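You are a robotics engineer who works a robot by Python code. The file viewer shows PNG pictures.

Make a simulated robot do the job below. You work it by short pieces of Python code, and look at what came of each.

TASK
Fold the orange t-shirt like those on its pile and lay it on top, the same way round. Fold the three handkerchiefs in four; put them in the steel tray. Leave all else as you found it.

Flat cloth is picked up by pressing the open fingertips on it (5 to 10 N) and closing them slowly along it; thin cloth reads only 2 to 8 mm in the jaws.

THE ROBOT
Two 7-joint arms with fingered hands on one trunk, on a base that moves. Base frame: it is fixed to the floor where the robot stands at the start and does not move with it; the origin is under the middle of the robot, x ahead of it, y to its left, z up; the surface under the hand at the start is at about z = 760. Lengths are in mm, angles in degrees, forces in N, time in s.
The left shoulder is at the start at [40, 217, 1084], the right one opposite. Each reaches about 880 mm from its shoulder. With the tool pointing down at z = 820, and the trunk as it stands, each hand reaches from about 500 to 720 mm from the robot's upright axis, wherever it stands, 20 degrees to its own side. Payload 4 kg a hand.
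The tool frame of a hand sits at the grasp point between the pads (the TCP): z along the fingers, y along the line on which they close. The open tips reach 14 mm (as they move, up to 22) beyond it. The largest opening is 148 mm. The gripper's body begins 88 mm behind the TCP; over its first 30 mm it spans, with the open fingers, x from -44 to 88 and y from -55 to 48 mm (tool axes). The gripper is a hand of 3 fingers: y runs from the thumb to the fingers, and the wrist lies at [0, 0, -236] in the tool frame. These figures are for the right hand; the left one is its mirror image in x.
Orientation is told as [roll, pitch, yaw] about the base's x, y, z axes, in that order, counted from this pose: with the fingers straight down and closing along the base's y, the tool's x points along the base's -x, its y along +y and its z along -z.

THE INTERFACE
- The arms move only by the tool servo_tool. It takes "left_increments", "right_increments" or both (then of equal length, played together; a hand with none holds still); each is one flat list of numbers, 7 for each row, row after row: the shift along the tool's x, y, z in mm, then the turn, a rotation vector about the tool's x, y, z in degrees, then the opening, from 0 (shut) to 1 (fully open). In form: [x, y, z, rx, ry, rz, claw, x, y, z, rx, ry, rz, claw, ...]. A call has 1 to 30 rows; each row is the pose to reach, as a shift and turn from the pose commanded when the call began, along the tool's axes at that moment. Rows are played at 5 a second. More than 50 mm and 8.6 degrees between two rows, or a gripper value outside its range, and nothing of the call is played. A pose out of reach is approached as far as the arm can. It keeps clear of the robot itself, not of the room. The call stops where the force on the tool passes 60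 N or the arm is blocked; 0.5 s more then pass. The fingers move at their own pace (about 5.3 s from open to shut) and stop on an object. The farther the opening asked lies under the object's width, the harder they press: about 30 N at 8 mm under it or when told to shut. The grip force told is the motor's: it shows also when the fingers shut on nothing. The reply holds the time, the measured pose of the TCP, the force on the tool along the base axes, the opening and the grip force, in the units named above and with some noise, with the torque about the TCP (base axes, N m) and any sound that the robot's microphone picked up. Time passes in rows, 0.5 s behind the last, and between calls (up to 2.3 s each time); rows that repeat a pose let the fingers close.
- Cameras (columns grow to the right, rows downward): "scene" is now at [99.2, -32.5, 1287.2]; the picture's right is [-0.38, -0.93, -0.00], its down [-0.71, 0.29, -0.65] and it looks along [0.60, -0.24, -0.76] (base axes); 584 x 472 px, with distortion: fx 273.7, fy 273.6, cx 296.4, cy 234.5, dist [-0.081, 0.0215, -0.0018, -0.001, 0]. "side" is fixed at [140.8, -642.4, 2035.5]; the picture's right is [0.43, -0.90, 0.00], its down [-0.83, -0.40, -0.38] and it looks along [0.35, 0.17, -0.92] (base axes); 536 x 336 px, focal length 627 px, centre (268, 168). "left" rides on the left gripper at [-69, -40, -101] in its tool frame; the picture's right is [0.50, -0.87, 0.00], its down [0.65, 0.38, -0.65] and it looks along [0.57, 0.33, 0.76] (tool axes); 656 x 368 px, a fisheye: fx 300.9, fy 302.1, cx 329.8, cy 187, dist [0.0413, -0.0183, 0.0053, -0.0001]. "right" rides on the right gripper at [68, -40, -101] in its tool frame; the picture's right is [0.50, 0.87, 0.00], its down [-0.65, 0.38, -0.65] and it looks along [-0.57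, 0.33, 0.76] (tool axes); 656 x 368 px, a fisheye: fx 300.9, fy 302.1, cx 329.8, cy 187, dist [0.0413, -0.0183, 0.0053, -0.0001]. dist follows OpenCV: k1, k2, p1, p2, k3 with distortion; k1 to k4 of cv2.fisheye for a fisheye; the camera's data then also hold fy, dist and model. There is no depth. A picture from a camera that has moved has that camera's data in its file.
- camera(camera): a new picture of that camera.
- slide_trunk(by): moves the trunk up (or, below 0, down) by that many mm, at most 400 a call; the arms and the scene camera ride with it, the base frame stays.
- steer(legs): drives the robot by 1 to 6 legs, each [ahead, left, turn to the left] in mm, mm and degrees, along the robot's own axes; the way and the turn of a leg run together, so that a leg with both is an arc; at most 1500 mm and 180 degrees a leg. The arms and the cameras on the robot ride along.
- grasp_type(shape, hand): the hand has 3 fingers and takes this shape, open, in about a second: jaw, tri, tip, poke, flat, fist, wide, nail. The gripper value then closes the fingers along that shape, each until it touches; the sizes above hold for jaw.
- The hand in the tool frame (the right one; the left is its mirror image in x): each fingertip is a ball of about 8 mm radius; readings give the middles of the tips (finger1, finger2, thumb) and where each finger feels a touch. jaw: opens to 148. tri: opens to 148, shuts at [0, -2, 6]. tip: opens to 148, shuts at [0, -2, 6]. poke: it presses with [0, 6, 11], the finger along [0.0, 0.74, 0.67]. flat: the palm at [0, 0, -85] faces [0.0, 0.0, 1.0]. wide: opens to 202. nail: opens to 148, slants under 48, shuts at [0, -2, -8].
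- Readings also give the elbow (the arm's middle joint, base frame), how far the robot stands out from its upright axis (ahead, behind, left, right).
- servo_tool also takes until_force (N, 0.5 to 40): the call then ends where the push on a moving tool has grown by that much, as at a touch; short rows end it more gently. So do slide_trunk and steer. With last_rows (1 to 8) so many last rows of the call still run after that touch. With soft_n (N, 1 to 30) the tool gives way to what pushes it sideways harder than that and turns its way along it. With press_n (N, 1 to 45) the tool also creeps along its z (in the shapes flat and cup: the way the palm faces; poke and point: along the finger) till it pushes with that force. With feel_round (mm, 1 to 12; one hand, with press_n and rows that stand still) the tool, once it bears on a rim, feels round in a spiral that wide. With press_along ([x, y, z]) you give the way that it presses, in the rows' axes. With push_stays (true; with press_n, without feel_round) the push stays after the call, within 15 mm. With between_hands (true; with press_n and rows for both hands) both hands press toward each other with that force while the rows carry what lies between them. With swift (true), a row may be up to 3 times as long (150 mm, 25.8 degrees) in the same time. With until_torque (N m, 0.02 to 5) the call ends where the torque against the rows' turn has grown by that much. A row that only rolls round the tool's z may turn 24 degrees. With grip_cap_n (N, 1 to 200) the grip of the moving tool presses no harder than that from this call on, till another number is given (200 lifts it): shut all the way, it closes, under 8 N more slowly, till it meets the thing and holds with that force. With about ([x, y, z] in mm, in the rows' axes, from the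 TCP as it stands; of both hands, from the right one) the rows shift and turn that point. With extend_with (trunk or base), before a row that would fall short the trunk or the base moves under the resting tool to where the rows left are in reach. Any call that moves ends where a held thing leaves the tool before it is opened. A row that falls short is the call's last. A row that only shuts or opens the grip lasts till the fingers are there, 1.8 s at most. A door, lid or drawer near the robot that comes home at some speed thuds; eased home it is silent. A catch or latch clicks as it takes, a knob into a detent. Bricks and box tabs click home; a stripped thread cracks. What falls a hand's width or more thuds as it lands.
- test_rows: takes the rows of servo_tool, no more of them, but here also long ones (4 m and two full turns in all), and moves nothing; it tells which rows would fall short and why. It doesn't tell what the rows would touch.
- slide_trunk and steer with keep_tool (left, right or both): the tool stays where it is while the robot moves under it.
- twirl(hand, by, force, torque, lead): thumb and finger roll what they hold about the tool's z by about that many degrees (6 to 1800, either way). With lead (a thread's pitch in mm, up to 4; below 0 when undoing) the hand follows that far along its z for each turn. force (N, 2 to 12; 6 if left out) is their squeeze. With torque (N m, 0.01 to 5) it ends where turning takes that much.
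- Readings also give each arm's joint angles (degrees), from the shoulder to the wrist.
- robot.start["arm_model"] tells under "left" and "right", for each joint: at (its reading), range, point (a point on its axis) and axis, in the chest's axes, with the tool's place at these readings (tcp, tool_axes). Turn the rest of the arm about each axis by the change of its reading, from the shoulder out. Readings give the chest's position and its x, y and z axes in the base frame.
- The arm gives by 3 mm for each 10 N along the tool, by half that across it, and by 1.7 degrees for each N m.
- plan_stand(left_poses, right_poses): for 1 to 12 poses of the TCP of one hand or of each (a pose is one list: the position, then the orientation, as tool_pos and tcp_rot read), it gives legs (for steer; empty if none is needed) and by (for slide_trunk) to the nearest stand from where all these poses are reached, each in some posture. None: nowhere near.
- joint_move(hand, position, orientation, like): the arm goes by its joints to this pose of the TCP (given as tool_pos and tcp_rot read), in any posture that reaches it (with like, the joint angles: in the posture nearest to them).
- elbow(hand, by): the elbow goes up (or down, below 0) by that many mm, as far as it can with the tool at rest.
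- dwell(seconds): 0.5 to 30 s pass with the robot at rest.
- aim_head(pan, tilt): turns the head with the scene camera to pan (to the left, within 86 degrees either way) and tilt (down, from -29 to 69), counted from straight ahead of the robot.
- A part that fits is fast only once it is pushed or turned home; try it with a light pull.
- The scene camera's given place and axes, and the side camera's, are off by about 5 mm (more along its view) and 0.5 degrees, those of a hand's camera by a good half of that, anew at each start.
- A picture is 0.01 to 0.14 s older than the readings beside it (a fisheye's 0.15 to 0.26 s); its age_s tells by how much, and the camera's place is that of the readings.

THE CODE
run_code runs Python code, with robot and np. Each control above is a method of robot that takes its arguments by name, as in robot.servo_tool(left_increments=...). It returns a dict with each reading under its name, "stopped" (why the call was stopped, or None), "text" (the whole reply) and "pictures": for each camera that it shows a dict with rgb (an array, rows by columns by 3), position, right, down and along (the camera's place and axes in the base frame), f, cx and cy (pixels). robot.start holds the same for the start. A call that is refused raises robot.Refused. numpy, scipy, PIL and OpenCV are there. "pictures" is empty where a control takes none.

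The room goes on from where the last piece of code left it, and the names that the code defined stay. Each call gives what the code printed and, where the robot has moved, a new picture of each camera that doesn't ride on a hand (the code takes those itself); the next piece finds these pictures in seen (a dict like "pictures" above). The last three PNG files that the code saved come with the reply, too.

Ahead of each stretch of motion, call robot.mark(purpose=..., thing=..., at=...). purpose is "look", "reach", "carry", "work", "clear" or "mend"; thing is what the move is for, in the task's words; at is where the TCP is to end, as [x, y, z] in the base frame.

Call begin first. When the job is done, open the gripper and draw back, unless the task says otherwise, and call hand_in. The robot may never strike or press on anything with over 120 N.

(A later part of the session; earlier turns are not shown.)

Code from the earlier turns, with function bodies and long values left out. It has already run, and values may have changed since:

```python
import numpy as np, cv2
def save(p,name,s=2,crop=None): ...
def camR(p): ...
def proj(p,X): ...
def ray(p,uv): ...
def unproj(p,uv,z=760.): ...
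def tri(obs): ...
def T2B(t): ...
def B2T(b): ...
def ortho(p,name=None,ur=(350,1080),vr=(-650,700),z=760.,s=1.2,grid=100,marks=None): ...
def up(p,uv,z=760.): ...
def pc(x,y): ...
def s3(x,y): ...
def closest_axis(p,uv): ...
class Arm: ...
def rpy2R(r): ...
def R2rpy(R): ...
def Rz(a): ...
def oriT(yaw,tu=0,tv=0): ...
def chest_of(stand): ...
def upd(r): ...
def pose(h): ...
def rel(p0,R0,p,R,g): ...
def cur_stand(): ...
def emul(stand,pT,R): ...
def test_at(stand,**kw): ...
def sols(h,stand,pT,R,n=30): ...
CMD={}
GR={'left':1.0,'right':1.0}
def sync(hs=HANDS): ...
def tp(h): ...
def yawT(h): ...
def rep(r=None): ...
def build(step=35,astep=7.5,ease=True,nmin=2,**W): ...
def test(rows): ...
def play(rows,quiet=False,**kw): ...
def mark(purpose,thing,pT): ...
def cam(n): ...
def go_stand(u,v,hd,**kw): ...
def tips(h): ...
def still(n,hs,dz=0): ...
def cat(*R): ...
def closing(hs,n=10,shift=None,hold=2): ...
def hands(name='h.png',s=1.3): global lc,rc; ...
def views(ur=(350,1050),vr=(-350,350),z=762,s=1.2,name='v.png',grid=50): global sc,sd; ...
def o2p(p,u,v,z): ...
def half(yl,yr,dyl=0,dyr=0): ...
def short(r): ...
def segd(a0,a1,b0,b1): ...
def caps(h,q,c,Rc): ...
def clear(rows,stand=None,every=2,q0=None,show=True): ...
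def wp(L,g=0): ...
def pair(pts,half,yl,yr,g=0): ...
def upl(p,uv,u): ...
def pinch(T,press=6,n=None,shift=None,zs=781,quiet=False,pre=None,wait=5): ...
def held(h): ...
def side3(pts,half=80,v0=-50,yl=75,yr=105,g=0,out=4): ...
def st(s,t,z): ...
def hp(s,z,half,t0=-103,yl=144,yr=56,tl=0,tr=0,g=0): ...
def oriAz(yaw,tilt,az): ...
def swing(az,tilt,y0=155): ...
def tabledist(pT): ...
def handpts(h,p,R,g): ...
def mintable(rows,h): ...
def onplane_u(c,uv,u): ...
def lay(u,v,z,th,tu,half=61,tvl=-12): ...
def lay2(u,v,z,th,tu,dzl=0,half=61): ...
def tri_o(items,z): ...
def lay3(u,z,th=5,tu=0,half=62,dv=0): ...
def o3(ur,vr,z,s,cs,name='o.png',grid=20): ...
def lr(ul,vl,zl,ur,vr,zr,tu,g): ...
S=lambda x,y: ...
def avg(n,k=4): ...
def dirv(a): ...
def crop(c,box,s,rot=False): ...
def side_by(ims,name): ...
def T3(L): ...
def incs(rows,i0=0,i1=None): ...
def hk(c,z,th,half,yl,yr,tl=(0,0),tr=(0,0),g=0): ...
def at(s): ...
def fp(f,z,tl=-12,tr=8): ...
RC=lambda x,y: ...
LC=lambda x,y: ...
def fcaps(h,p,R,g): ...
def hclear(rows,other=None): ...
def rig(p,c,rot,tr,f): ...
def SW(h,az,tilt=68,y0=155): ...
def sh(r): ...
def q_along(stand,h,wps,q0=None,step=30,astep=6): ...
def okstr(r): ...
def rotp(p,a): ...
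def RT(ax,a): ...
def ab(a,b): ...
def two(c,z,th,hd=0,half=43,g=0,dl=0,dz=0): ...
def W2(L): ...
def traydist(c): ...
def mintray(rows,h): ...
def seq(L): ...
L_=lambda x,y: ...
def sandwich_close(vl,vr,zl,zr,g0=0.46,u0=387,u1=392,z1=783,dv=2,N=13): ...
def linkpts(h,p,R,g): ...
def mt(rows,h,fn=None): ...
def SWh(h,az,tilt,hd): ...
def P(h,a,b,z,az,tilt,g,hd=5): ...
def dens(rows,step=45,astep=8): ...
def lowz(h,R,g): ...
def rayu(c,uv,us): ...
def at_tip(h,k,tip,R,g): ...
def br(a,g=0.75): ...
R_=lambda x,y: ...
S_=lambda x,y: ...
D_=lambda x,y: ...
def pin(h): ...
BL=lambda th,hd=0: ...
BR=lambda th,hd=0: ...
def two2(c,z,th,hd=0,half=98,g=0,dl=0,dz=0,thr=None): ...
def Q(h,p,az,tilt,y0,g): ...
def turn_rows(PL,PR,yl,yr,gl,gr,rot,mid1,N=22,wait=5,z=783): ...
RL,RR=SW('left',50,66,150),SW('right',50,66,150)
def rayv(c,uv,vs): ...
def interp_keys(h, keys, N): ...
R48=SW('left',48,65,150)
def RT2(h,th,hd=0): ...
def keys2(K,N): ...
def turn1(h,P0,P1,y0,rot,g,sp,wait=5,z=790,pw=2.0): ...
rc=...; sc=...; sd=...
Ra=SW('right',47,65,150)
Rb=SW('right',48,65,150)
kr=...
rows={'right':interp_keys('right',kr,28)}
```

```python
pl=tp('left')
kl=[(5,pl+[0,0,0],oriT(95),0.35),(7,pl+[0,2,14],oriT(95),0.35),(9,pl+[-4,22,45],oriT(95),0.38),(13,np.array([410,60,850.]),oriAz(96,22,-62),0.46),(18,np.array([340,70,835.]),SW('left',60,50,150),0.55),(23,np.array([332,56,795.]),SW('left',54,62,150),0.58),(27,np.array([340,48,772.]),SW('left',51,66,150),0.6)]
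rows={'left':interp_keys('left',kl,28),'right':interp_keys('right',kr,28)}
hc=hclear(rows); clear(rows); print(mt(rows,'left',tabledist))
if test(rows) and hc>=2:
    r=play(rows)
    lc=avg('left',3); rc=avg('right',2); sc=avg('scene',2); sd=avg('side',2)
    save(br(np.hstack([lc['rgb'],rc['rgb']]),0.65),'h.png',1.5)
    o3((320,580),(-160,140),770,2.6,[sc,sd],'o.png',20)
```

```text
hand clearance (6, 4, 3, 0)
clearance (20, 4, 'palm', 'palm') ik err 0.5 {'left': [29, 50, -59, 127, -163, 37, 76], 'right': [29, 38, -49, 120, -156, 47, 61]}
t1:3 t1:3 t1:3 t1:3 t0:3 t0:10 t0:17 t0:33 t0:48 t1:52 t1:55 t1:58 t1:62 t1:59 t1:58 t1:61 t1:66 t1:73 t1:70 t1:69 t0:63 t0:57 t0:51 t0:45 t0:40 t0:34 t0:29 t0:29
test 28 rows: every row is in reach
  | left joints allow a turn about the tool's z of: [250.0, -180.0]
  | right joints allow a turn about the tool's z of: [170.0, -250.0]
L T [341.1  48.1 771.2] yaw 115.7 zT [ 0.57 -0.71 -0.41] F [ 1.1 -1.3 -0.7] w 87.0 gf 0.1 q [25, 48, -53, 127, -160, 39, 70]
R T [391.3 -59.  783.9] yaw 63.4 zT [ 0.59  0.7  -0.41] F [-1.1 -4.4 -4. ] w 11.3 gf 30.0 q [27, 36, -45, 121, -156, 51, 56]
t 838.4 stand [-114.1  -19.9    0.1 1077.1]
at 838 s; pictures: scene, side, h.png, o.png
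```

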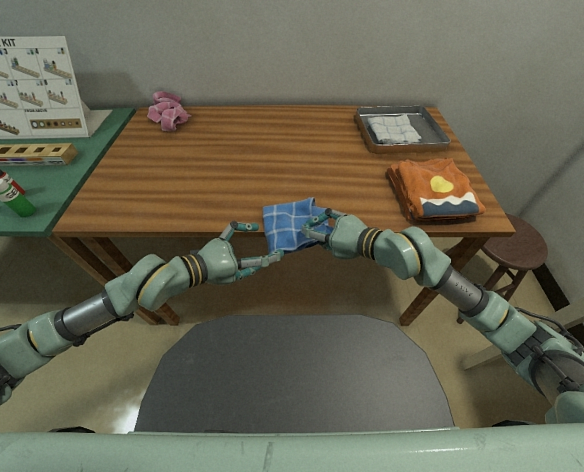

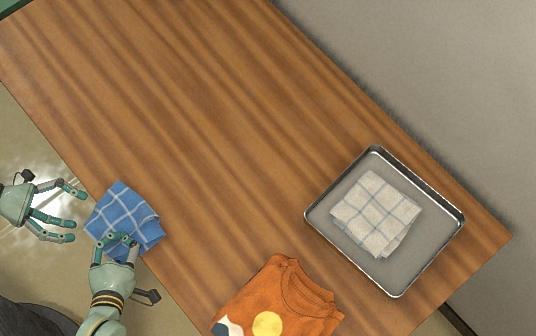

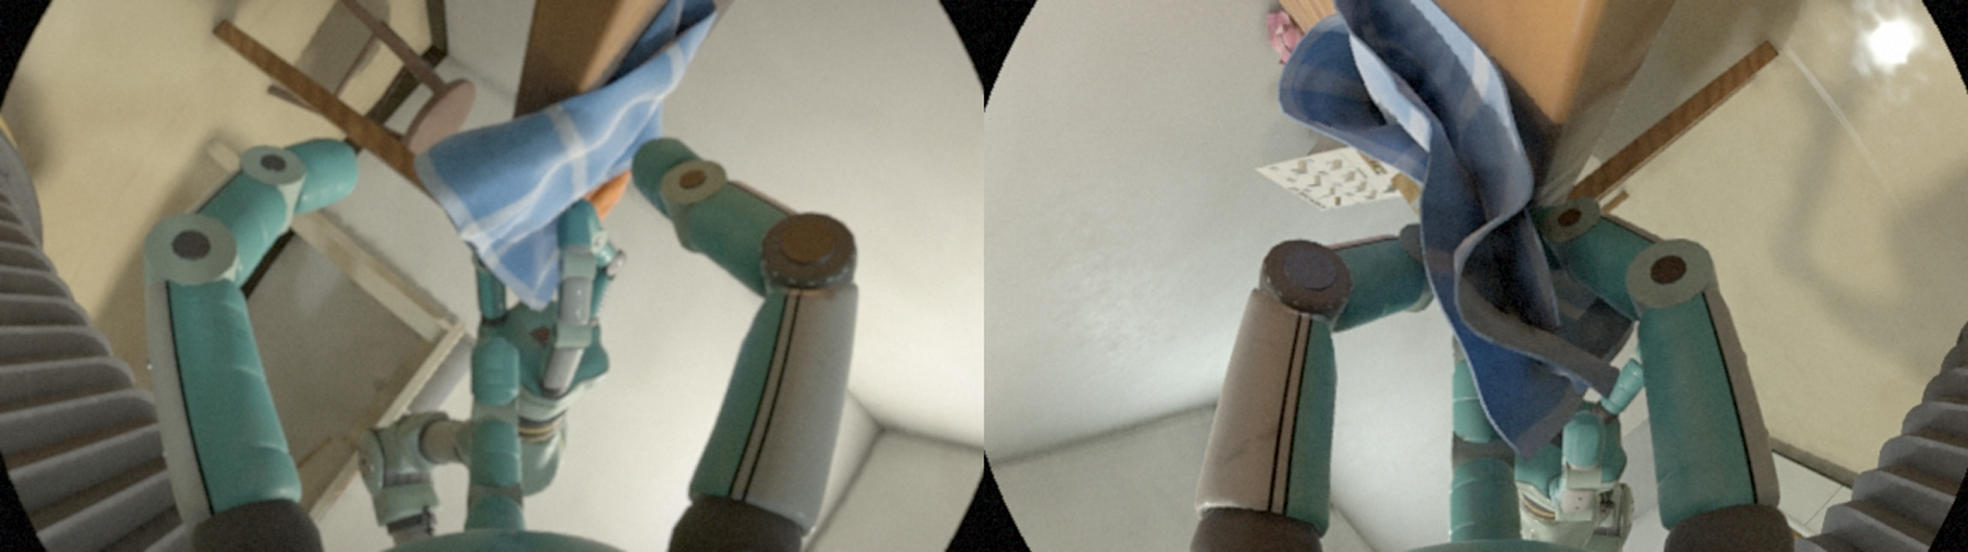

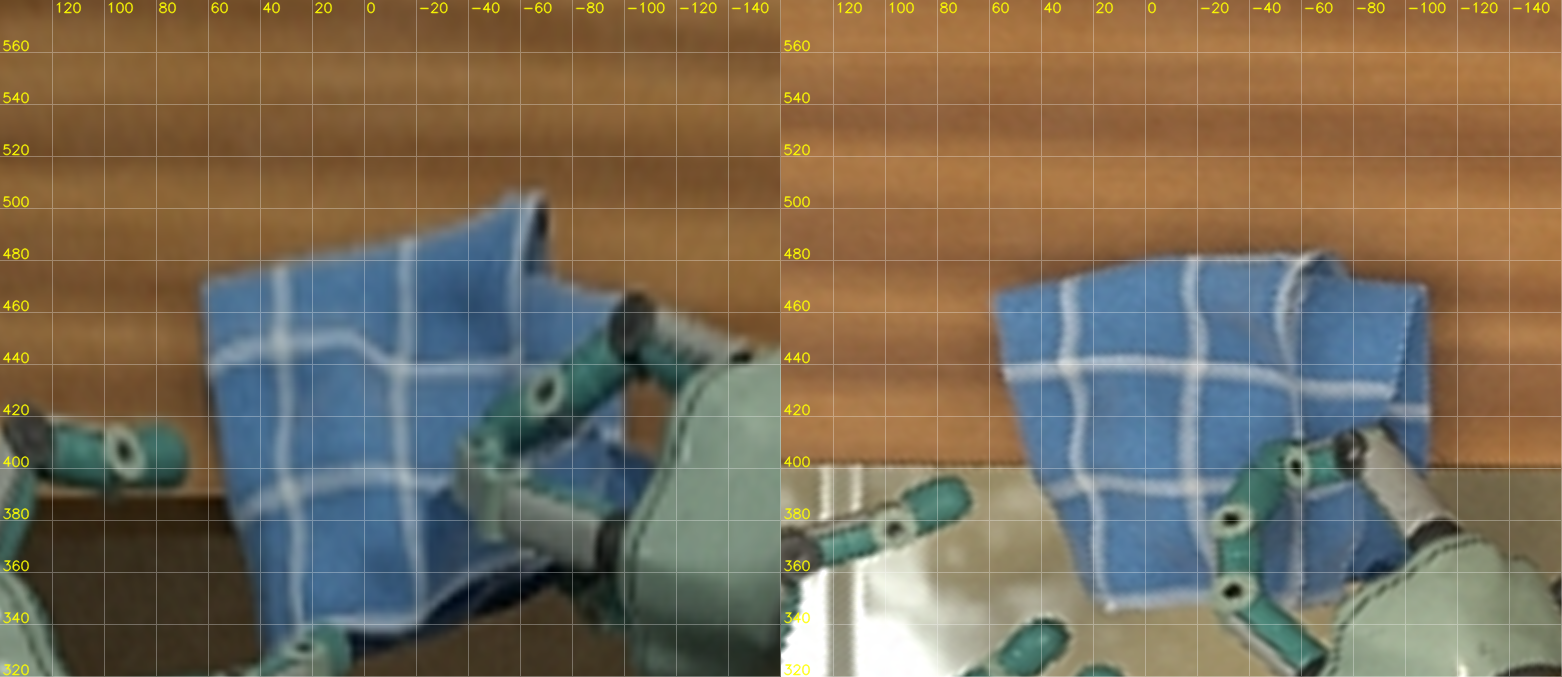

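```python
for uv in ((415,165),(425,150),(440,200),(470,240),(540,305),(515,115)):
    print(uv,rayv(lc,np.array(uv)/1.5,(55,45,35,20,0,-30,-60)))
print(tri_o([(sc,(336,25)),(sd,(347,15))],770))
side_by([br(crop(lc,(250,0,490,230),4),0.55),br(crop(rc,(180,0,450,320),3),0.5)],'z.png')
```

```text
(415, 165) [[347.0, 55.0, 739.0], [349.0, 45.0, 736.0], [350.0, 35.0, 732.0], [353.0, 20.0, 728.0], [357.0, 0.0, 721.0], [362.0, -30.0, 712.0], [367.0, -60.0, 702.0]]
(425, 150) [[352.0, 55.0, 738.0], [354.0, 45.0, 735.0], [356.0, 35.0, 732.0], [360.0, 20.0, 727.0], [364.0, 0.0, 720.0], [371.0, -30.0, 711.0], [377.0, -60.0, 701.0]]
(440, 200) [[343.0, 55.0, 751.0], [345.0, 45.0, 749.0], [346.0, 35.0, 746.0], [349.0, 20.0, 743.0], [351.0, 0.0, 739.0], [356.0, -30.0, 732.0], [360.0, -60.0, 725.0]]
(470, 240) [[340.0, 55.0, 764.0], [341.0, 45.0, 763.0], [342.0, 35.0, 762.0], [344.0, 20.0, 760.0], [346.0, 0.0, 758.0], [350.0, -30.0, 755.0], [353.0, -60.0, 752.0]]
(540, 305) [[338.0, 55.0, 790.0], [338.0, 45.0, 791.0], [339.0, 35.0, 792.0], [341.0, 20.0, 793.0], [343.0, 0.0, 795.0], [346.0, -30.0, 798.0], [349.0, -60.0, 802.0]]
(515, 115) [[376.0, 55.0, 752.0], [381.0, 45.0, 750.0], [385.0, 35.0, 747.0], [391.0, 20.0, 744.0], [399.0, 0.0, 740.0], [412.0, -30.0, 733.0], [424.0, -60.0, 727.0]]
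(array([347.,  25., 752.]), [2.1, 2.1])
at 838 s; pictures: z.png
```

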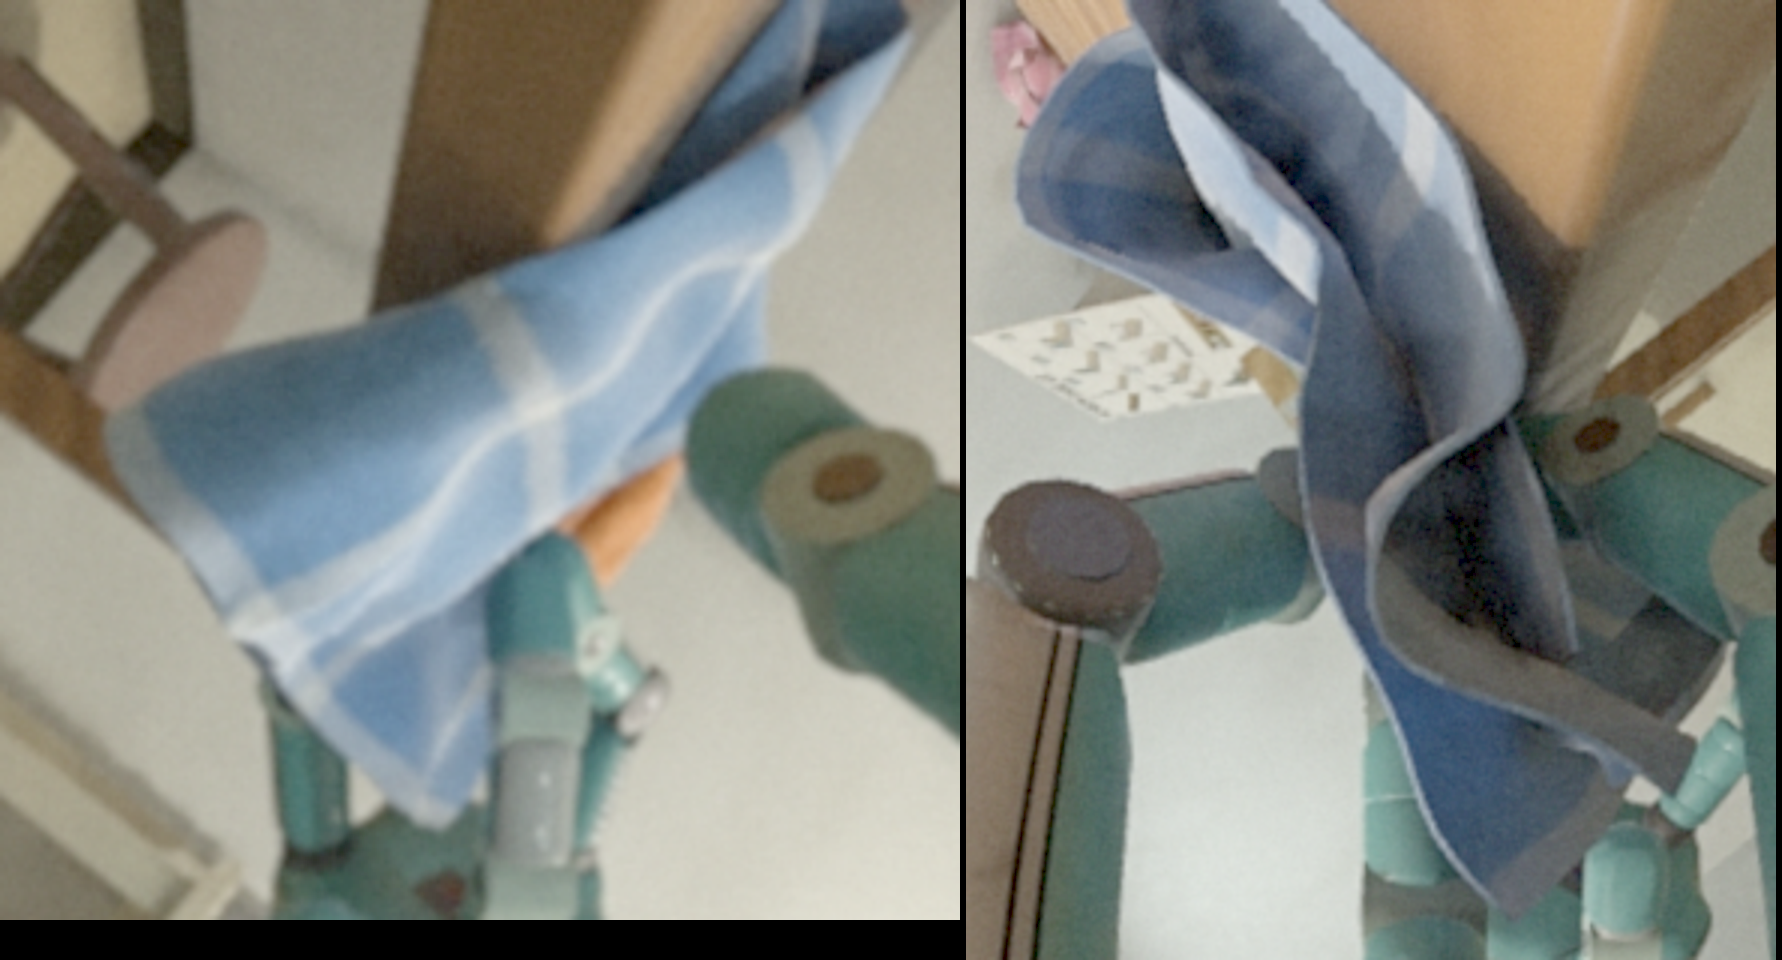

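```python
sync(); GR['left']=0.6; GR['right']=0
kl=[(2,at_tip('left','t1',(345,47,710),SW('left',50,66,150),0.67),SW('left',50,66,150),0.67),
    (4,at_tip('left','t1',(378,38,710),R48,0.67),R48,0.67),
    (5,at_tip('left','t1',(381,37,712),R48,0.67),R48,0.67),
    (11,at_tip('left','t1',(386,33,741),R48,0.44),R48,0.44),
    (15,at_tip('left','t1',(385,29,758),RL,0.29),RL,0.29),
    (23,np.array([387,24,784.]),RL,0.0)]
rows={'left':interp_keys('left',kl,25)}
hc=hclear(rows); print(mt(rows,'left',tabledist))
if test(rows) and hc>=2:
    mark('reach','blue handkerchief',[387,24,784])
    r=play(rows)
    lc=avg('left',3); rc=avg('right',2); sc=avg('scene',2); sd=avg('side',2)
    save(br(np.hstack([lc['rgb'],rc['rgb']]),0.65),'h.png',1.5)
    o3((320,580),(-160,140),775,2.6,[sc,sd],'o.png',20)
```

```text
hand clearance (7, 4, 2, 4)
t0:23 t0:21 t0:21 cam:12 cam:11 t1:10 t1:9 t1:8 t1:8 t1:7 t1:6 t1:6 t1:6 t1:7 t1:7 t1:7 t1:6 t1:6 t1:7 t1:7 t1:8 t1:9 t1:10 t1:10 t1:10
test 25 rows: every row is in reach
  | left_mean force: [0.19, -2.32, 0.03]
  | right_mean force: [-2.54, -2.84, -4.4]
  | left joints allow a turn about the tool's z of: [250.0, -170.0]
L T [386.8  24.2 783.5] yaw 116.7 zT [ 0.59 -0.7  -0.41] F [ 1.1 -2.1  0.1] w 16.7 gf 29.4 q [29, 40, -50, 121, -155, 46, 62]
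R T [391.3 -59.  783.8] yaw 63.4 zT [ 0.59  0.7  -0.41] F [-1.2 -3.6 -4.2] w 11.3 gf 30.0 q [27, 36, -46, 121, -156, 50, 57]
t 844.4 stand [-114.1  -19.9    0.1 1076.7]
at 845 s; pictures: scene, side, h.png, o.png
```

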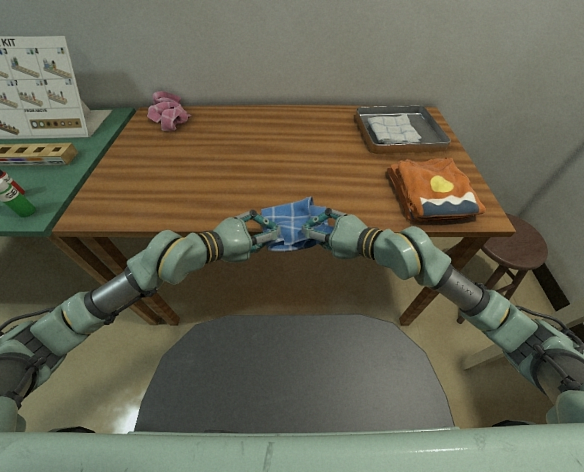

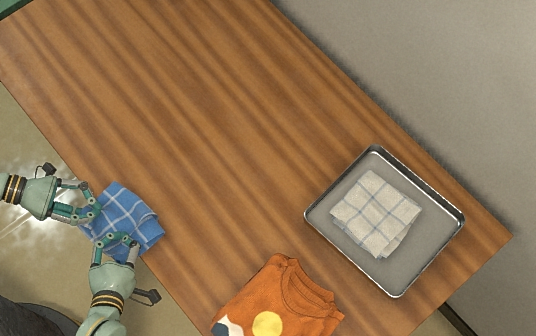

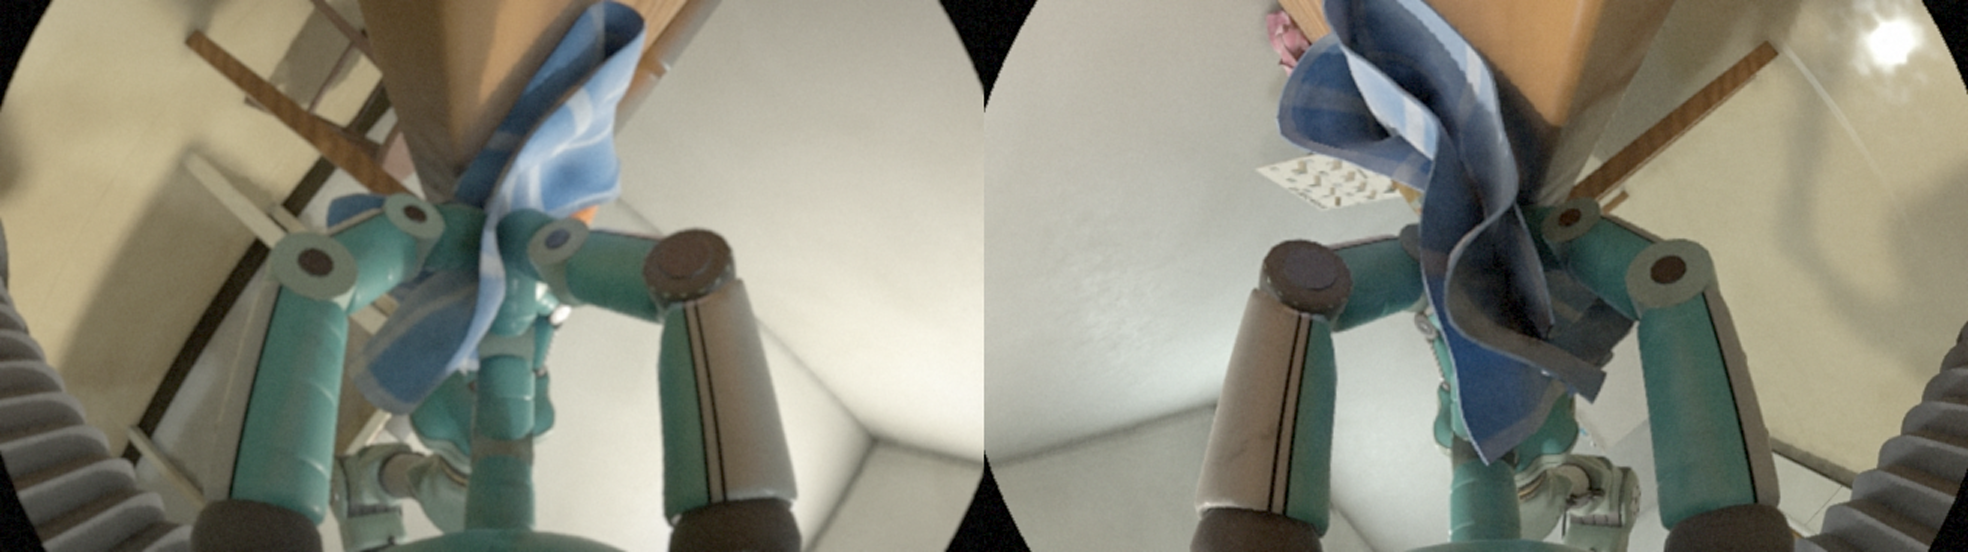

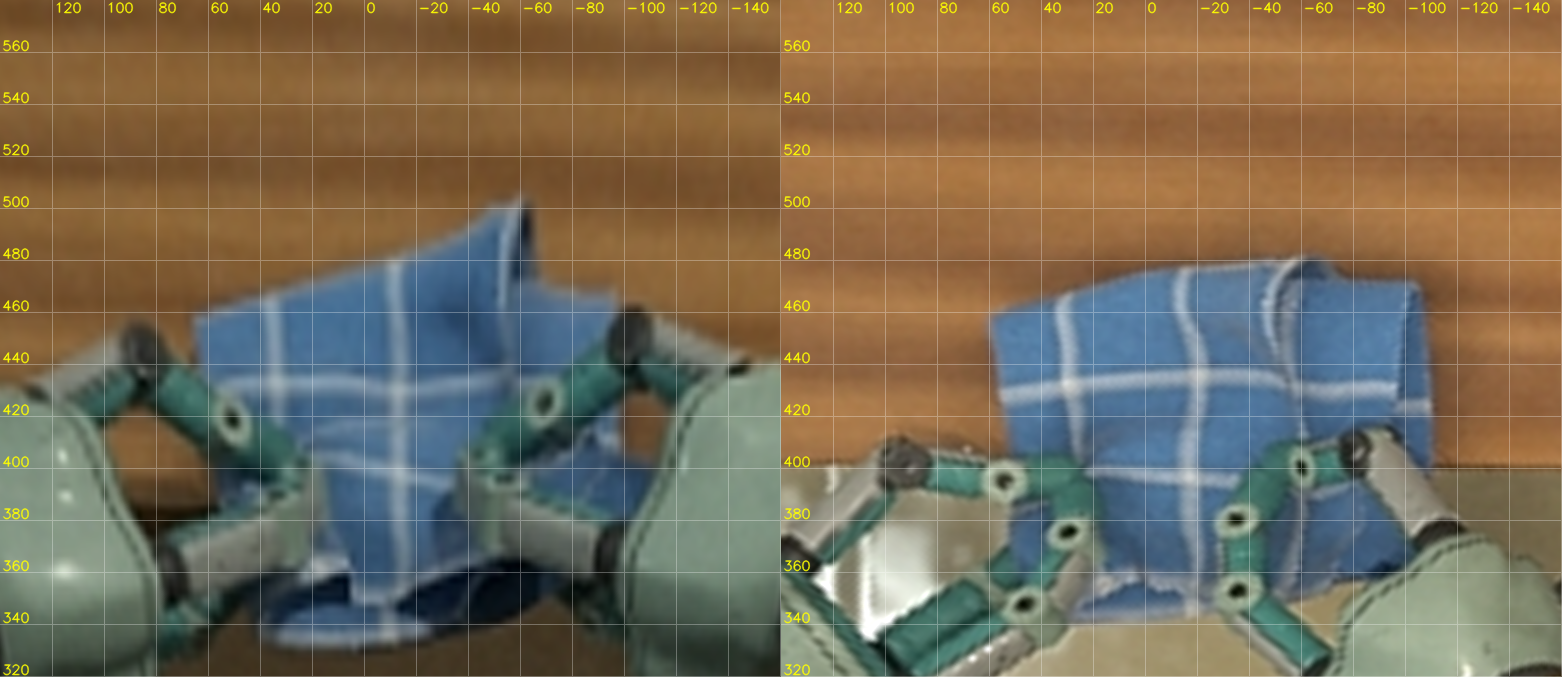

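```python
side_by([br(crop(lc,(190,0,450,300),3.5),0.5),br(crop(rc,(200,60,470,330),3.5),0.45)],'z.png')
for uv in ((328,215),(345,198),(385,195),(458,190),(500,130),(540,70),(358,375),(400,410),(388,295)):
    print(uv,rayv(lc,np.array(uv)/1.5,(55,45,35,20,10,0,-20)))
print(tips('left').round(0))
```

```text
(328, 215) [[367.0, 55.0, 750.0], [367.0, 45.0, 746.0], [367.0, 35.0, 742.0], [366.0, 20.0, 736.0], [366.0, 10.0, 732.0], [366.0, 0.0, 728.0], [365.0, -20.0, 720.0]]
(345, 198) [[372.0, 55.0, 751.0], [373.0, 45.0, 747.0], [373.0, 35.0, 743.0], [374.0, 20.0, 737.0], [374.0, 10.0, 733.0], [374.0, 0.0, 729.0], [375.0, -20.0, 721.0]]
(385, 195) [[378.0, 55.0, 758.0], [379.0, 45.0, 755.0], [380.0, 35.0, 751.0], [382.0, 20.0, 746.0], [383.0, 10.0, 743.0], [384.0, 0.0, 740.0], [386.0, -20.0, 733.0]]
(458, 190) [[389.0, 55.0, 770.0], [391.0, 45.0, 768.0], [393.0, 35.0, 766.0], [397.0, 20.0, 763.0], [399.0, 10.0, 761.0], [401.0, 0.0, 759.0], [405.0, -20.0, 755.0]]
(500, 130) [[406.0, 55.0, 769.0], [410.0, 45.0, 766.0], [414.0, 35.0, 764.0], [420.0, 20.0, 761.0], [424.0, 10.0, 759.0], [428.0, 0.0, 757.0], [435.0, -20.0, 752.0]]
(540, 70) [[425.0, 55.0, 766.0], [431.0, 45.0, 764.0], [437.0, 35.0, 761.0], [446.0, 20.0, 758.0], [451.0, 10.0, 755.0], [457.0, 0.0, 753.0], [469.0, -20.0, 748.0]]
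(358, 375) [[344.0, 55.0, 778.0], [341.0, 45.0, 777.0], [339.0, 35.0, 775.0], [335.0, 20.0, 774.0], [332.0, 10.0, 772.0], [330.0, 0.0, 771.0], [324.0, -20.0, 769.0]]
(400, 410) [[344.0, 55.0, 790.0], [341.0, 45.0, 790.0], [339.0, 35.0, 790.0], [335.0, 20.0, 790.0], [332.0, 10.0, 790.0], [329.0, 0.0, 790.0], [324.0, -20.0, 790.0]]
(388, 295) [[362.0, 55.0, 772.0], [361.0, 45.0, 771.0], [360.0, 35.0, 769.0], [359.0, 20.0, 766.0], [358.0, 10.0, 765.0], [358.0, 0.0, 763.0], [356.0, -20.0, 759.0]]
[[386.  25. 775.]
 [386.  20. 790.]
 [395.  26. 786.]]
at 845 s; pictures: z.png
```

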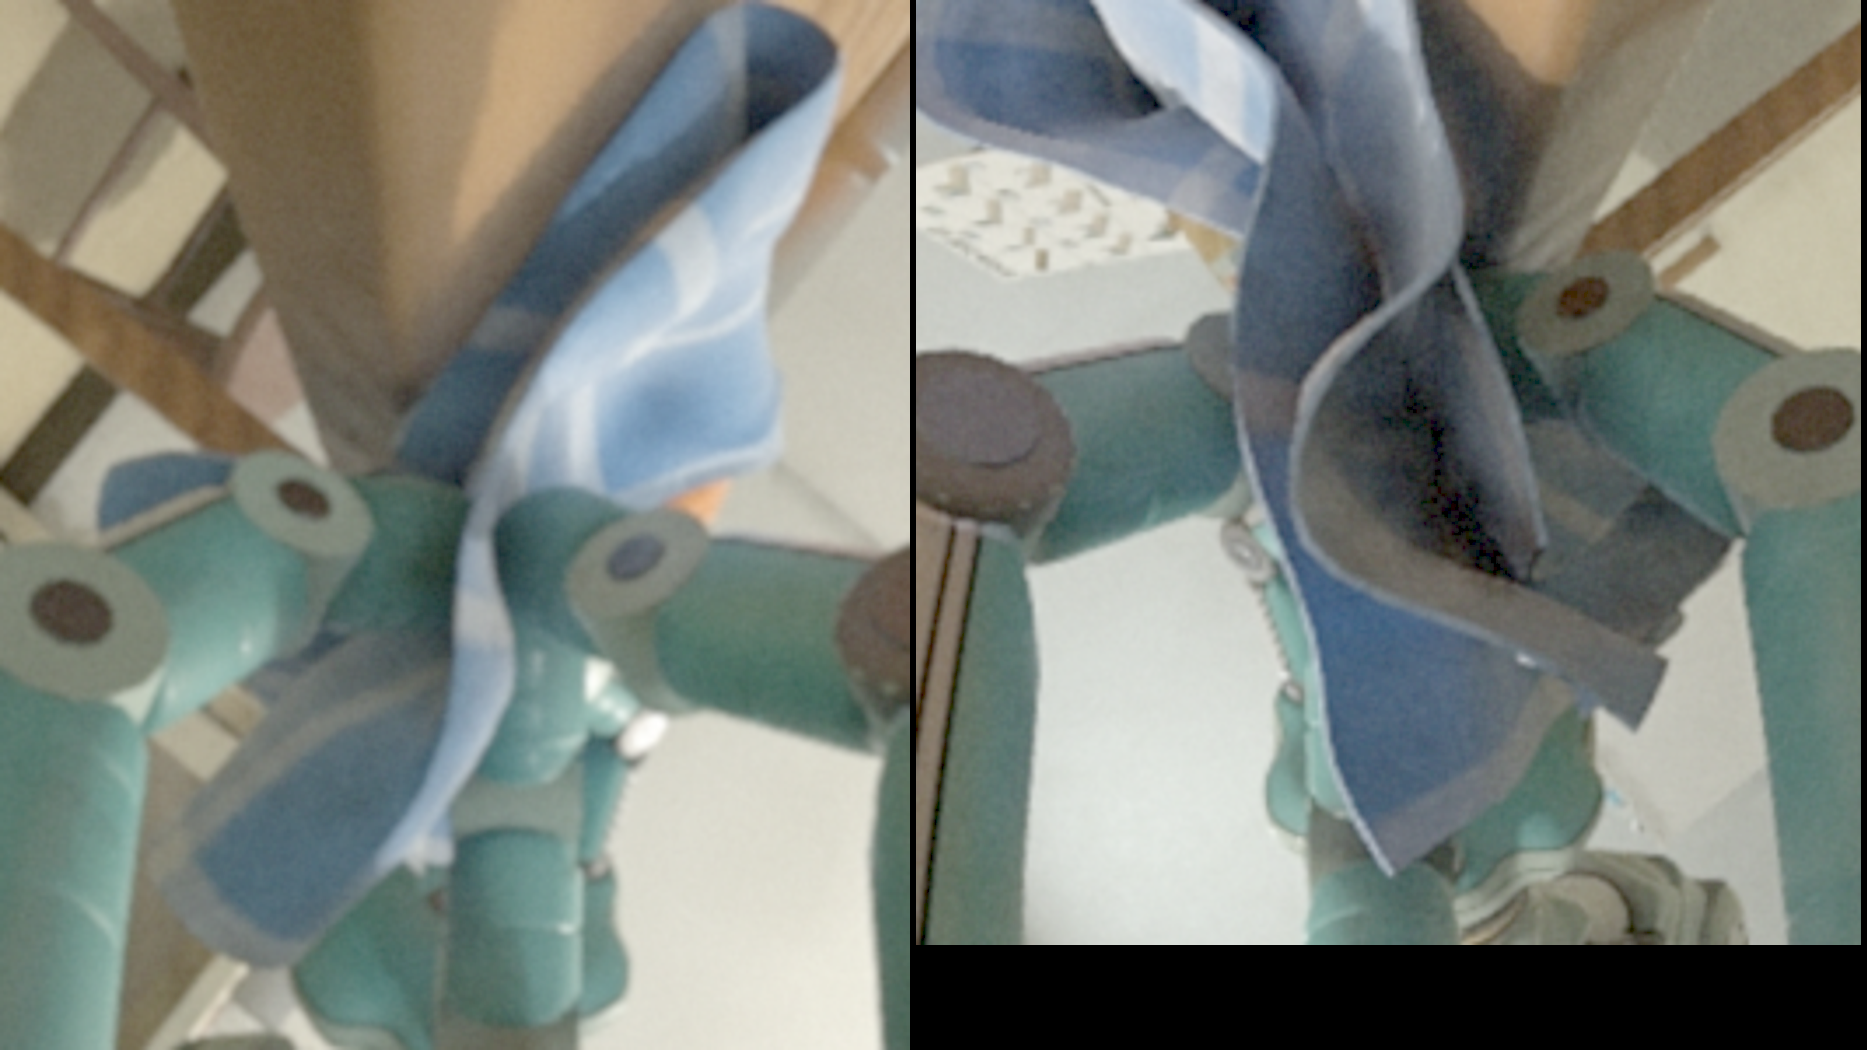

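```python
sync(); GR['left']=0; GR['right']=0
for az,tilt,y0 in ((50,66,150),(62,62,150),(68,60,150),(72,58,150),(68,60,160),(62,62,165)):
    R=SW('left',az,tilt,y0); out=[]
    for t1,g in (((388,30,731),0.5),((388,6,731),0.5),((387,4,745),0.39),((386,3,760),0.27),((386,2,775),0.0)):
        out.append((T2B(at_tip('left','t1',t1,R,g)),R,g))
    rows={'left':out}; print(az,tilt,y0,end=' '); hclear(rows); print('   ',mt(rows,'left',tabledist), [linkpts('left',*out[1])[k][0].round(0).tolist() for k in ('t0','t2','cam')])
```

```text
50 66 150 hand clearance (-11, 1, 2, 4)
    t1:4 t1:4 t1:5 t1:6 t1:13 [[436.0, 10.0, 793.0], [376.0, -40.0, 793.0], [378.0, 127.0, 781.0]]
62 62 150 hand clearance (-8, 1, 2, 4)
    t1:4 t1:4 t1:5 t1:6 t1:13 [[437.0, -4.0, 791.0], [368.0, -40.0, 791.0], [405.0, 124.0, 787.0]]
68 60 150 hand clearance (-5, 1, 2, 4)
    t1:4 t1:4 t1:5 t1:6 t1:13 [[437.0, -11.0, 789.0], [365.0, -40.0, 789.0], [418.0, 119.0, 791.0]]
72 58 150 hand clearance (-3, 1, 2, 4)
    t1:4 t1:4 t1:5 t1:6 t1:13 [[436.0, -16.0, 788.0], [362.0, -40.0, 788.0], [427.0, 115.0, 794.0]]
68 60 160 hand clearance (-9, 1, 2, 4)
    cam:-2 cam:-2 t1:5 t1:6 cam:11 [[446.0, -3.0, 783.0], [377.0, -38.0, 794.0], [416.0, 125.0, 780.0]]
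62 62 165 hand clearance (-4, 1, 2, 4)
    cam:-11 cam:-11 cam:-3 cam:5 cam:8 [[449.0, 9.0, 780.0], [387.0, -35.0, 797.0], [400.0, 131.0, 771.0]]
at 845 s; pictures: none, as the robot has not moved
```

```python
def hc1(SL,SR):
    CL=fcaps('left',*SL); CR=fcaps('right',*SR)
    return min(segd(A_[0],A_[1],B_[0],B_[1])-A_[2]-B_[2] for A_ in CL for B_ in CR)
SRt=(*CMD['right'],0)
print({k:v[0].round(0).tolist() for k,v in linkpts('right',*SRt).items()})
res=[]
for az in (30,40,50,60,70,80,90):
  for tilt in (50,56,62,68):
    for y0 in (130,140,150,160,170):
        R=SW('left',az,tilt,y0)
        for g in np.arange(0.4,0.75,0.02):
            p=T2B(at_tip('left','t1',(389,5,732),R,g)); L=linkpts('left',p,R,g)
            if L['t0'][0][2]>=786 and L['t2'][0][2]>=786: break
        td=min(tabledist(c)-r for k,(c,r) in L.items() if k!='t1')
        if td<3: continue
        hcs=[hc1((p,R,g),SRt)]
        for t1,f in (((387,4,748),0.66),((386,3,762),0.33),((386,2,775),0.0)):
            hcs.append(hc1((T2B(at_tip('left','t1',t1,R,g*f)),R,g*f),SRt))
        res.append((round(min(hcs),1),az,tilt,y0,round(g,2),round(td),L['t0'][0].round(0).tolist(),L['t2'][0].round(0).tolist()))
for x in sorted(res,reverse=True)[:14]: print(x)
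```

```text
{'t0': [401.0, -58.0, 785.0], 'd0': [401.0, -78.0, 800.0], 'k0': [397.0, -107.0, 821.0], 'p0': [386.0, -120.0, 828.0], 'q0': [372.0, -133.0, 836.0], 't1': [393.0, -57.0, 774.0], 'd1': [377.0, -76.0, 769.0], 'k1': [354.0, -104.0, 765.0], 'p1': [343.0, -116.0, 774.0], 'q1': [332.0, -130.0, 784.0], 't2': [391.0, -49.0, 785.0], 'd2': [371.0, -53.0, 800.0], 'k2': [343.0, -62.0, 821.0], 'p2': [333.0, -75.0, 828.0], 'q2': [322.0, -91.0, 836.0], 'cam': [373.0, -190.0, 790.0], 'body': [330.0, -132.0, 827.0]}
(np.float64(16.3), 40, 68, 170, np.float64(0.6), 18, [450.0, 44.0, 786.0], [405.0, -29.0, 815.0])
(np.float64(15.0), 80, 68, 140, np.float64(0.5), 3, [420.0, -17.0, 800.0], [344.0, -26.0, 787.0])
(np.float64(14.8), 40, 62, 170, np.float64(0.64), 18, [458.0, 43.0, 786.0], [412.0, -36.0, 815.0])
(np.float64(14.4), 40, 56, 170, np.float64(0.7), 19, [469.0, 42.0, 787.0], [421.0, -45.0, 817.0])
(np.float64(14.4), 30, 50, 170, np.float64(0.74), 18, [470.0, 55.0, 786.0], [439.0, -46.0, 814.0])
(np.float64(14.1), 30, 68, 170, np.float64(0.6), 18, [443.0, 54.0, 786.0], [410.0, -25.0, 815.0])
(np.float64(13.6), 30, 56, 170, np.float64(0.7), 19, [461.0, 55.0, 787.0], [429.0, -39.0, 817.0])
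(np.float64(13.5), 50, 68, 170, np.float64(0.6), 4, [456.0, 33.0, 786.0], [398.0, -31.0, 815.0])
(np.float64(13.5), 30, 62, 170, np.float64(0.64), 18, [451.0, 54.0, 786.0], [419.0, -32.0, 815.0])
(np.float64(13.4), 70, 68, 130, np.float64(0.6), 5, [415.0, -21.0, 815.0], [331.0, -39.0, 786.0])
(np.float64(12.2), 40, 50, 170, np.float64(0.74), 18, [477.0, 40.0, 786.0], [430.0, -54.0, 814.0])
(np.float64(12.0), 80, 62, 140, np.float64(0.52), 3, [422.0, -25.0, 799.0], [343.0, -32.0, 786.0])
(np.float64(10.7), 50, 62, 170, np.float64(0.64), 5, [464.0, 30.0, 786.0], [405.0, -40.0, 815.0])
(np.float64(10.6), 70, 62, 130, np.float64(0.64), 6, [420.0, -31.0, 815.0], [330.0, -47.0, 786.0])
at 845 s; pictures: none, as the robot has not moved
```

```python
Rm=SW('left',46,68,162); Rw=SW('left',43,68,170)
kl=[(7,at_tip('left','t1',(386,30,759),SW('left',49,67,154),0.26),SW('left',49,67,154),0.26),
    (12,at_tip('left','t1',(388,32,743),Rm,0.44),Rm,0.44),
    (17,at_tip('left','t1',(389,28,729),Rw,0.62),Rw,0.62),
    (20,at_tip('left','t1',(389,3,729),Rw,0.62),Rw,0.62)]
r1={'left':interp_keys('left',kl,20)}
save_CMD=dict(CMD); save_GR=dict(GR)
CMD['left']=r1['left'][-1][:2]; GR['left']=0.62
kl2=[(5,at_tip('left','t1',(388,3,744),SW('left',45,67,167),0.44),SW('left',45,67,167),0.44),
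     (10,at_tip('left','t1',(386,3,760),SW('left',48,66,158),0.26),SW('left',48,66,158),0.26),
     (17,np.array([386,5,784.]),RL,0.0)]
r2={'left':interp_keys('left',kl2,19)}
CMD.update(save_CMD); GR.update(save_GR)
rows=cat(r1,r2)
hc=hclear(rows); clear(rows); print(mt(rows,'left',tabledist))
for i in (6,11,16,19,24,29,33,36):
    p,R,g=rows['left'][i]; L=linkpts('left',p,R,g); print(i,B2T(p).round(0),round(g,2),L['t0'][0].round(0),L['t1'][0].round(0),L['t2'][0].round(0))
ok=test({'left':rows['left'][::2]})
if ok and hc>=2:
    mark('mend','blue handkerchief',[386,5,784])
    r=play(r1,quiet=True); rep(r)
    lc=avg('left',3); save(br(lc['rgb'],0.55),'h.png',2.4)
```

```text
hand clearance (8, 29, 2, 4)
clearance (14, 28, 'palm', 'palm') ik err 0.5 {'left': [23, 31, -40, 120, -156, 55, 49], 'right': [27, 36, -46, 121, -156, 50, 57]}
t1:9 t1:8 t1:7 t1:6 t1:6 t1:6 t1:6 t1:5 t1:5 t1:5 t1:4 t1:4 t1:4 t1:3 t1:3 t1:3 t1:3 t1:3 t1:3 t1:3 t1:3 t1:3 t1:4 t1:4 t1:4 t1:4 t1:5 t1:5 t1:5 t1:6 t1:6 t1:6 t1:6 t1:7 t1:8 t1:9 t1:11 t1:11 t1:11
6 [391.  27. 786.] 0.26 [416.  36. 795.] [386.  30. 759.] [381.   4. 798.]
11 [401.  31. 782.] 0.44 [435.  51. 791.] [388.  32. 743.] [390.  -1. 805.]
16 [411.  32. 778.] 0.62 [454.  65. 785.] [389.  28. 729.] [403.  -7. 814.]
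19 [411.   7. 778.] 0.62 [454.  40. 785.] [389.   3. 729.] [403. -32. 814.]
24 [403.   5. 782.] 0.44 [438.  26. 788.] [388.   3. 744.] [396. -27. 807.]
29 [392.   1. 787.] 0.26 [418.  11. 794.] [386.   3. 760.] [385. -22. 800.]
33 [389.   3. 785.] 0.11 [405.   7. 790.] [387.   4. 768.] [384. -12. 791.]
36 [386.   5. 784.] 0.0 [396.   4. 785.] [387.   3. 774.] [385.  -5. 785.]
test 20 rows: every row is in reach
  | left joints allow a turn about the tool's z of: [240.0, -140.0]
L T [411.3   7.6 778.4] yaw 133.4 zT [ 0.68 -0.63 -0.37] F [ 1.5 -0.5  0.3] w 91.8 gf 0.1 q [18, 24, -32, 119, -164, 58, 67]
R T [391.2 -59.4 783.6] yaw 63.4 zT [ 0.59  0.7  -0.41] F [-1.2 -4.6 -4.3] w 11.3 gf 30.2 q [28, 36, -46, 121, -156, 50, 57]
t 849.1 stand [-114.1  -19.9    0.1 1076.4]
at 849 s; pictures: scene, side, h.png
```

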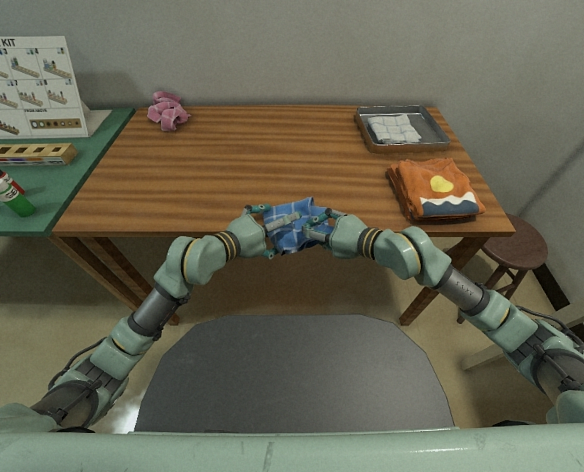

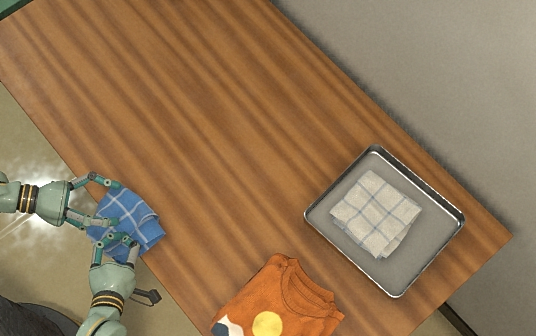

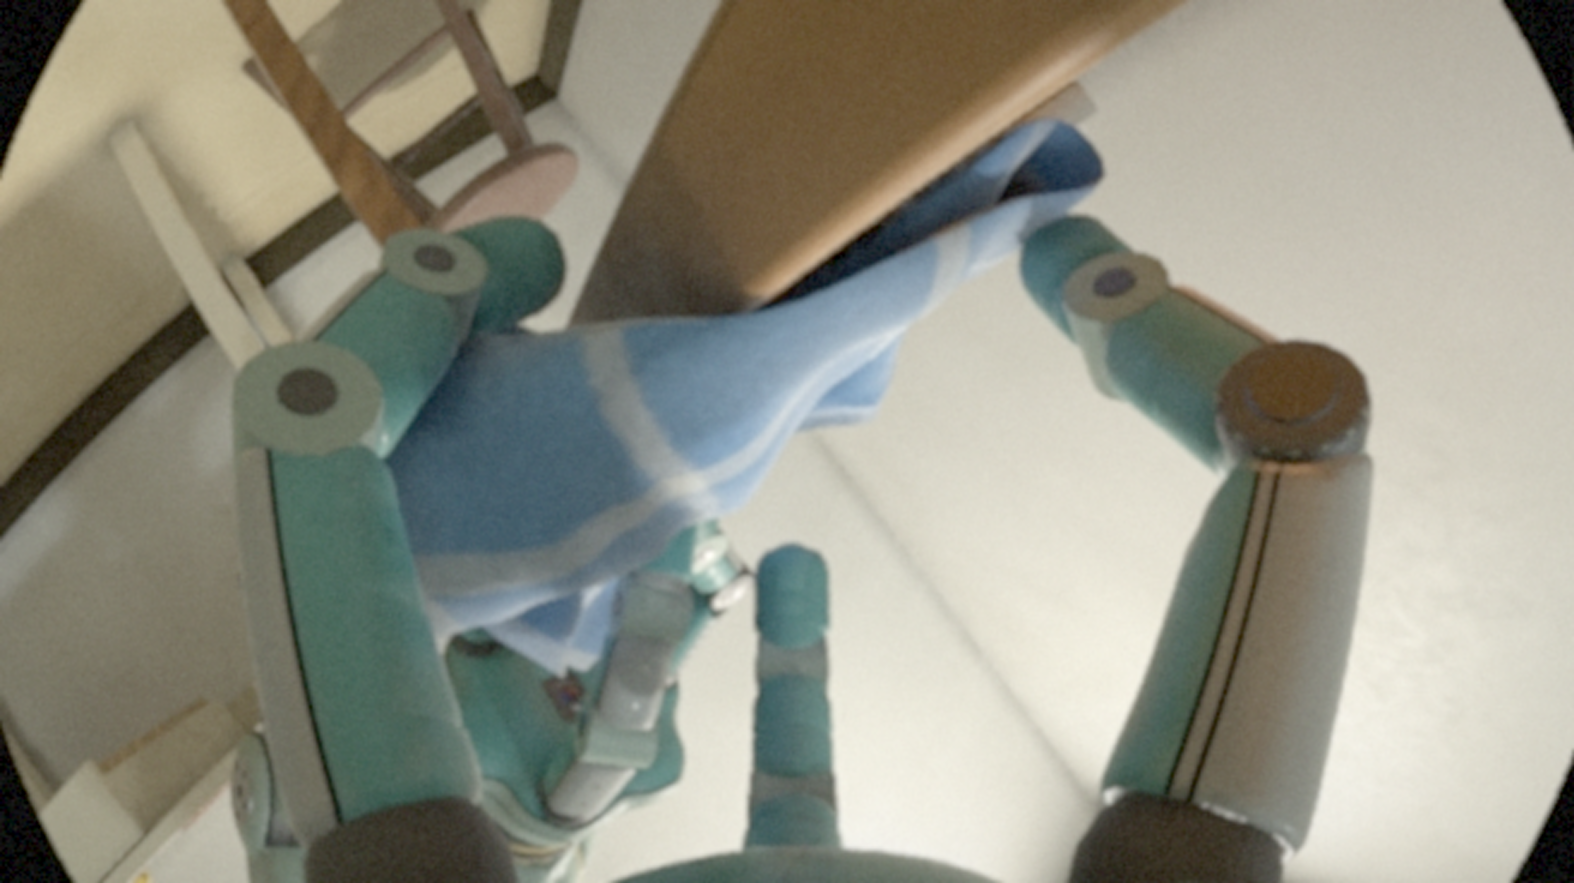

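```python
r=play(r2)
lc=avg('left',3); rc=avg('right',2); sc=avg('scene',2); sd=avg('side',2)
side_by([br(crop(lc,(190,0,450,300),3.2),0.5),br(crop(rc,(180,0,470,330),3.0),0.45)],'z.png')
o3((320,580),(-160,140),775,2.6,[sc,sd],'o.png',20)
```

```text
| left_mean force: [0.05, -3.53, -0.07]
  | right_mean force: [-2.41, -1.76, -4.53]
  | left joints allow a turn about the tool's z of: [250.0, -170.0]
L T [386.2   4.4 784.3] yaw 116.9 zT [ 0.59 -0.7  -0.41] F [ 1.4 -3.7  0.1] w 12.6 gf 30.0 q [24, 33, -41, 121, -157, 54, 51]
R T [391.2 -59.  783.7] yaw 63.4 zT [ 0.59  0.7  -0.41] F [-1.4 -2.5 -4.5] w 11.0 gf 29.8 q [27, 36, -46, 121, -156, 50, 57]
t 853.1 stand [-114.1  -19.9    0.1 1076.4]
at 853 s; pictures: scene, side, z.png, o.png
```

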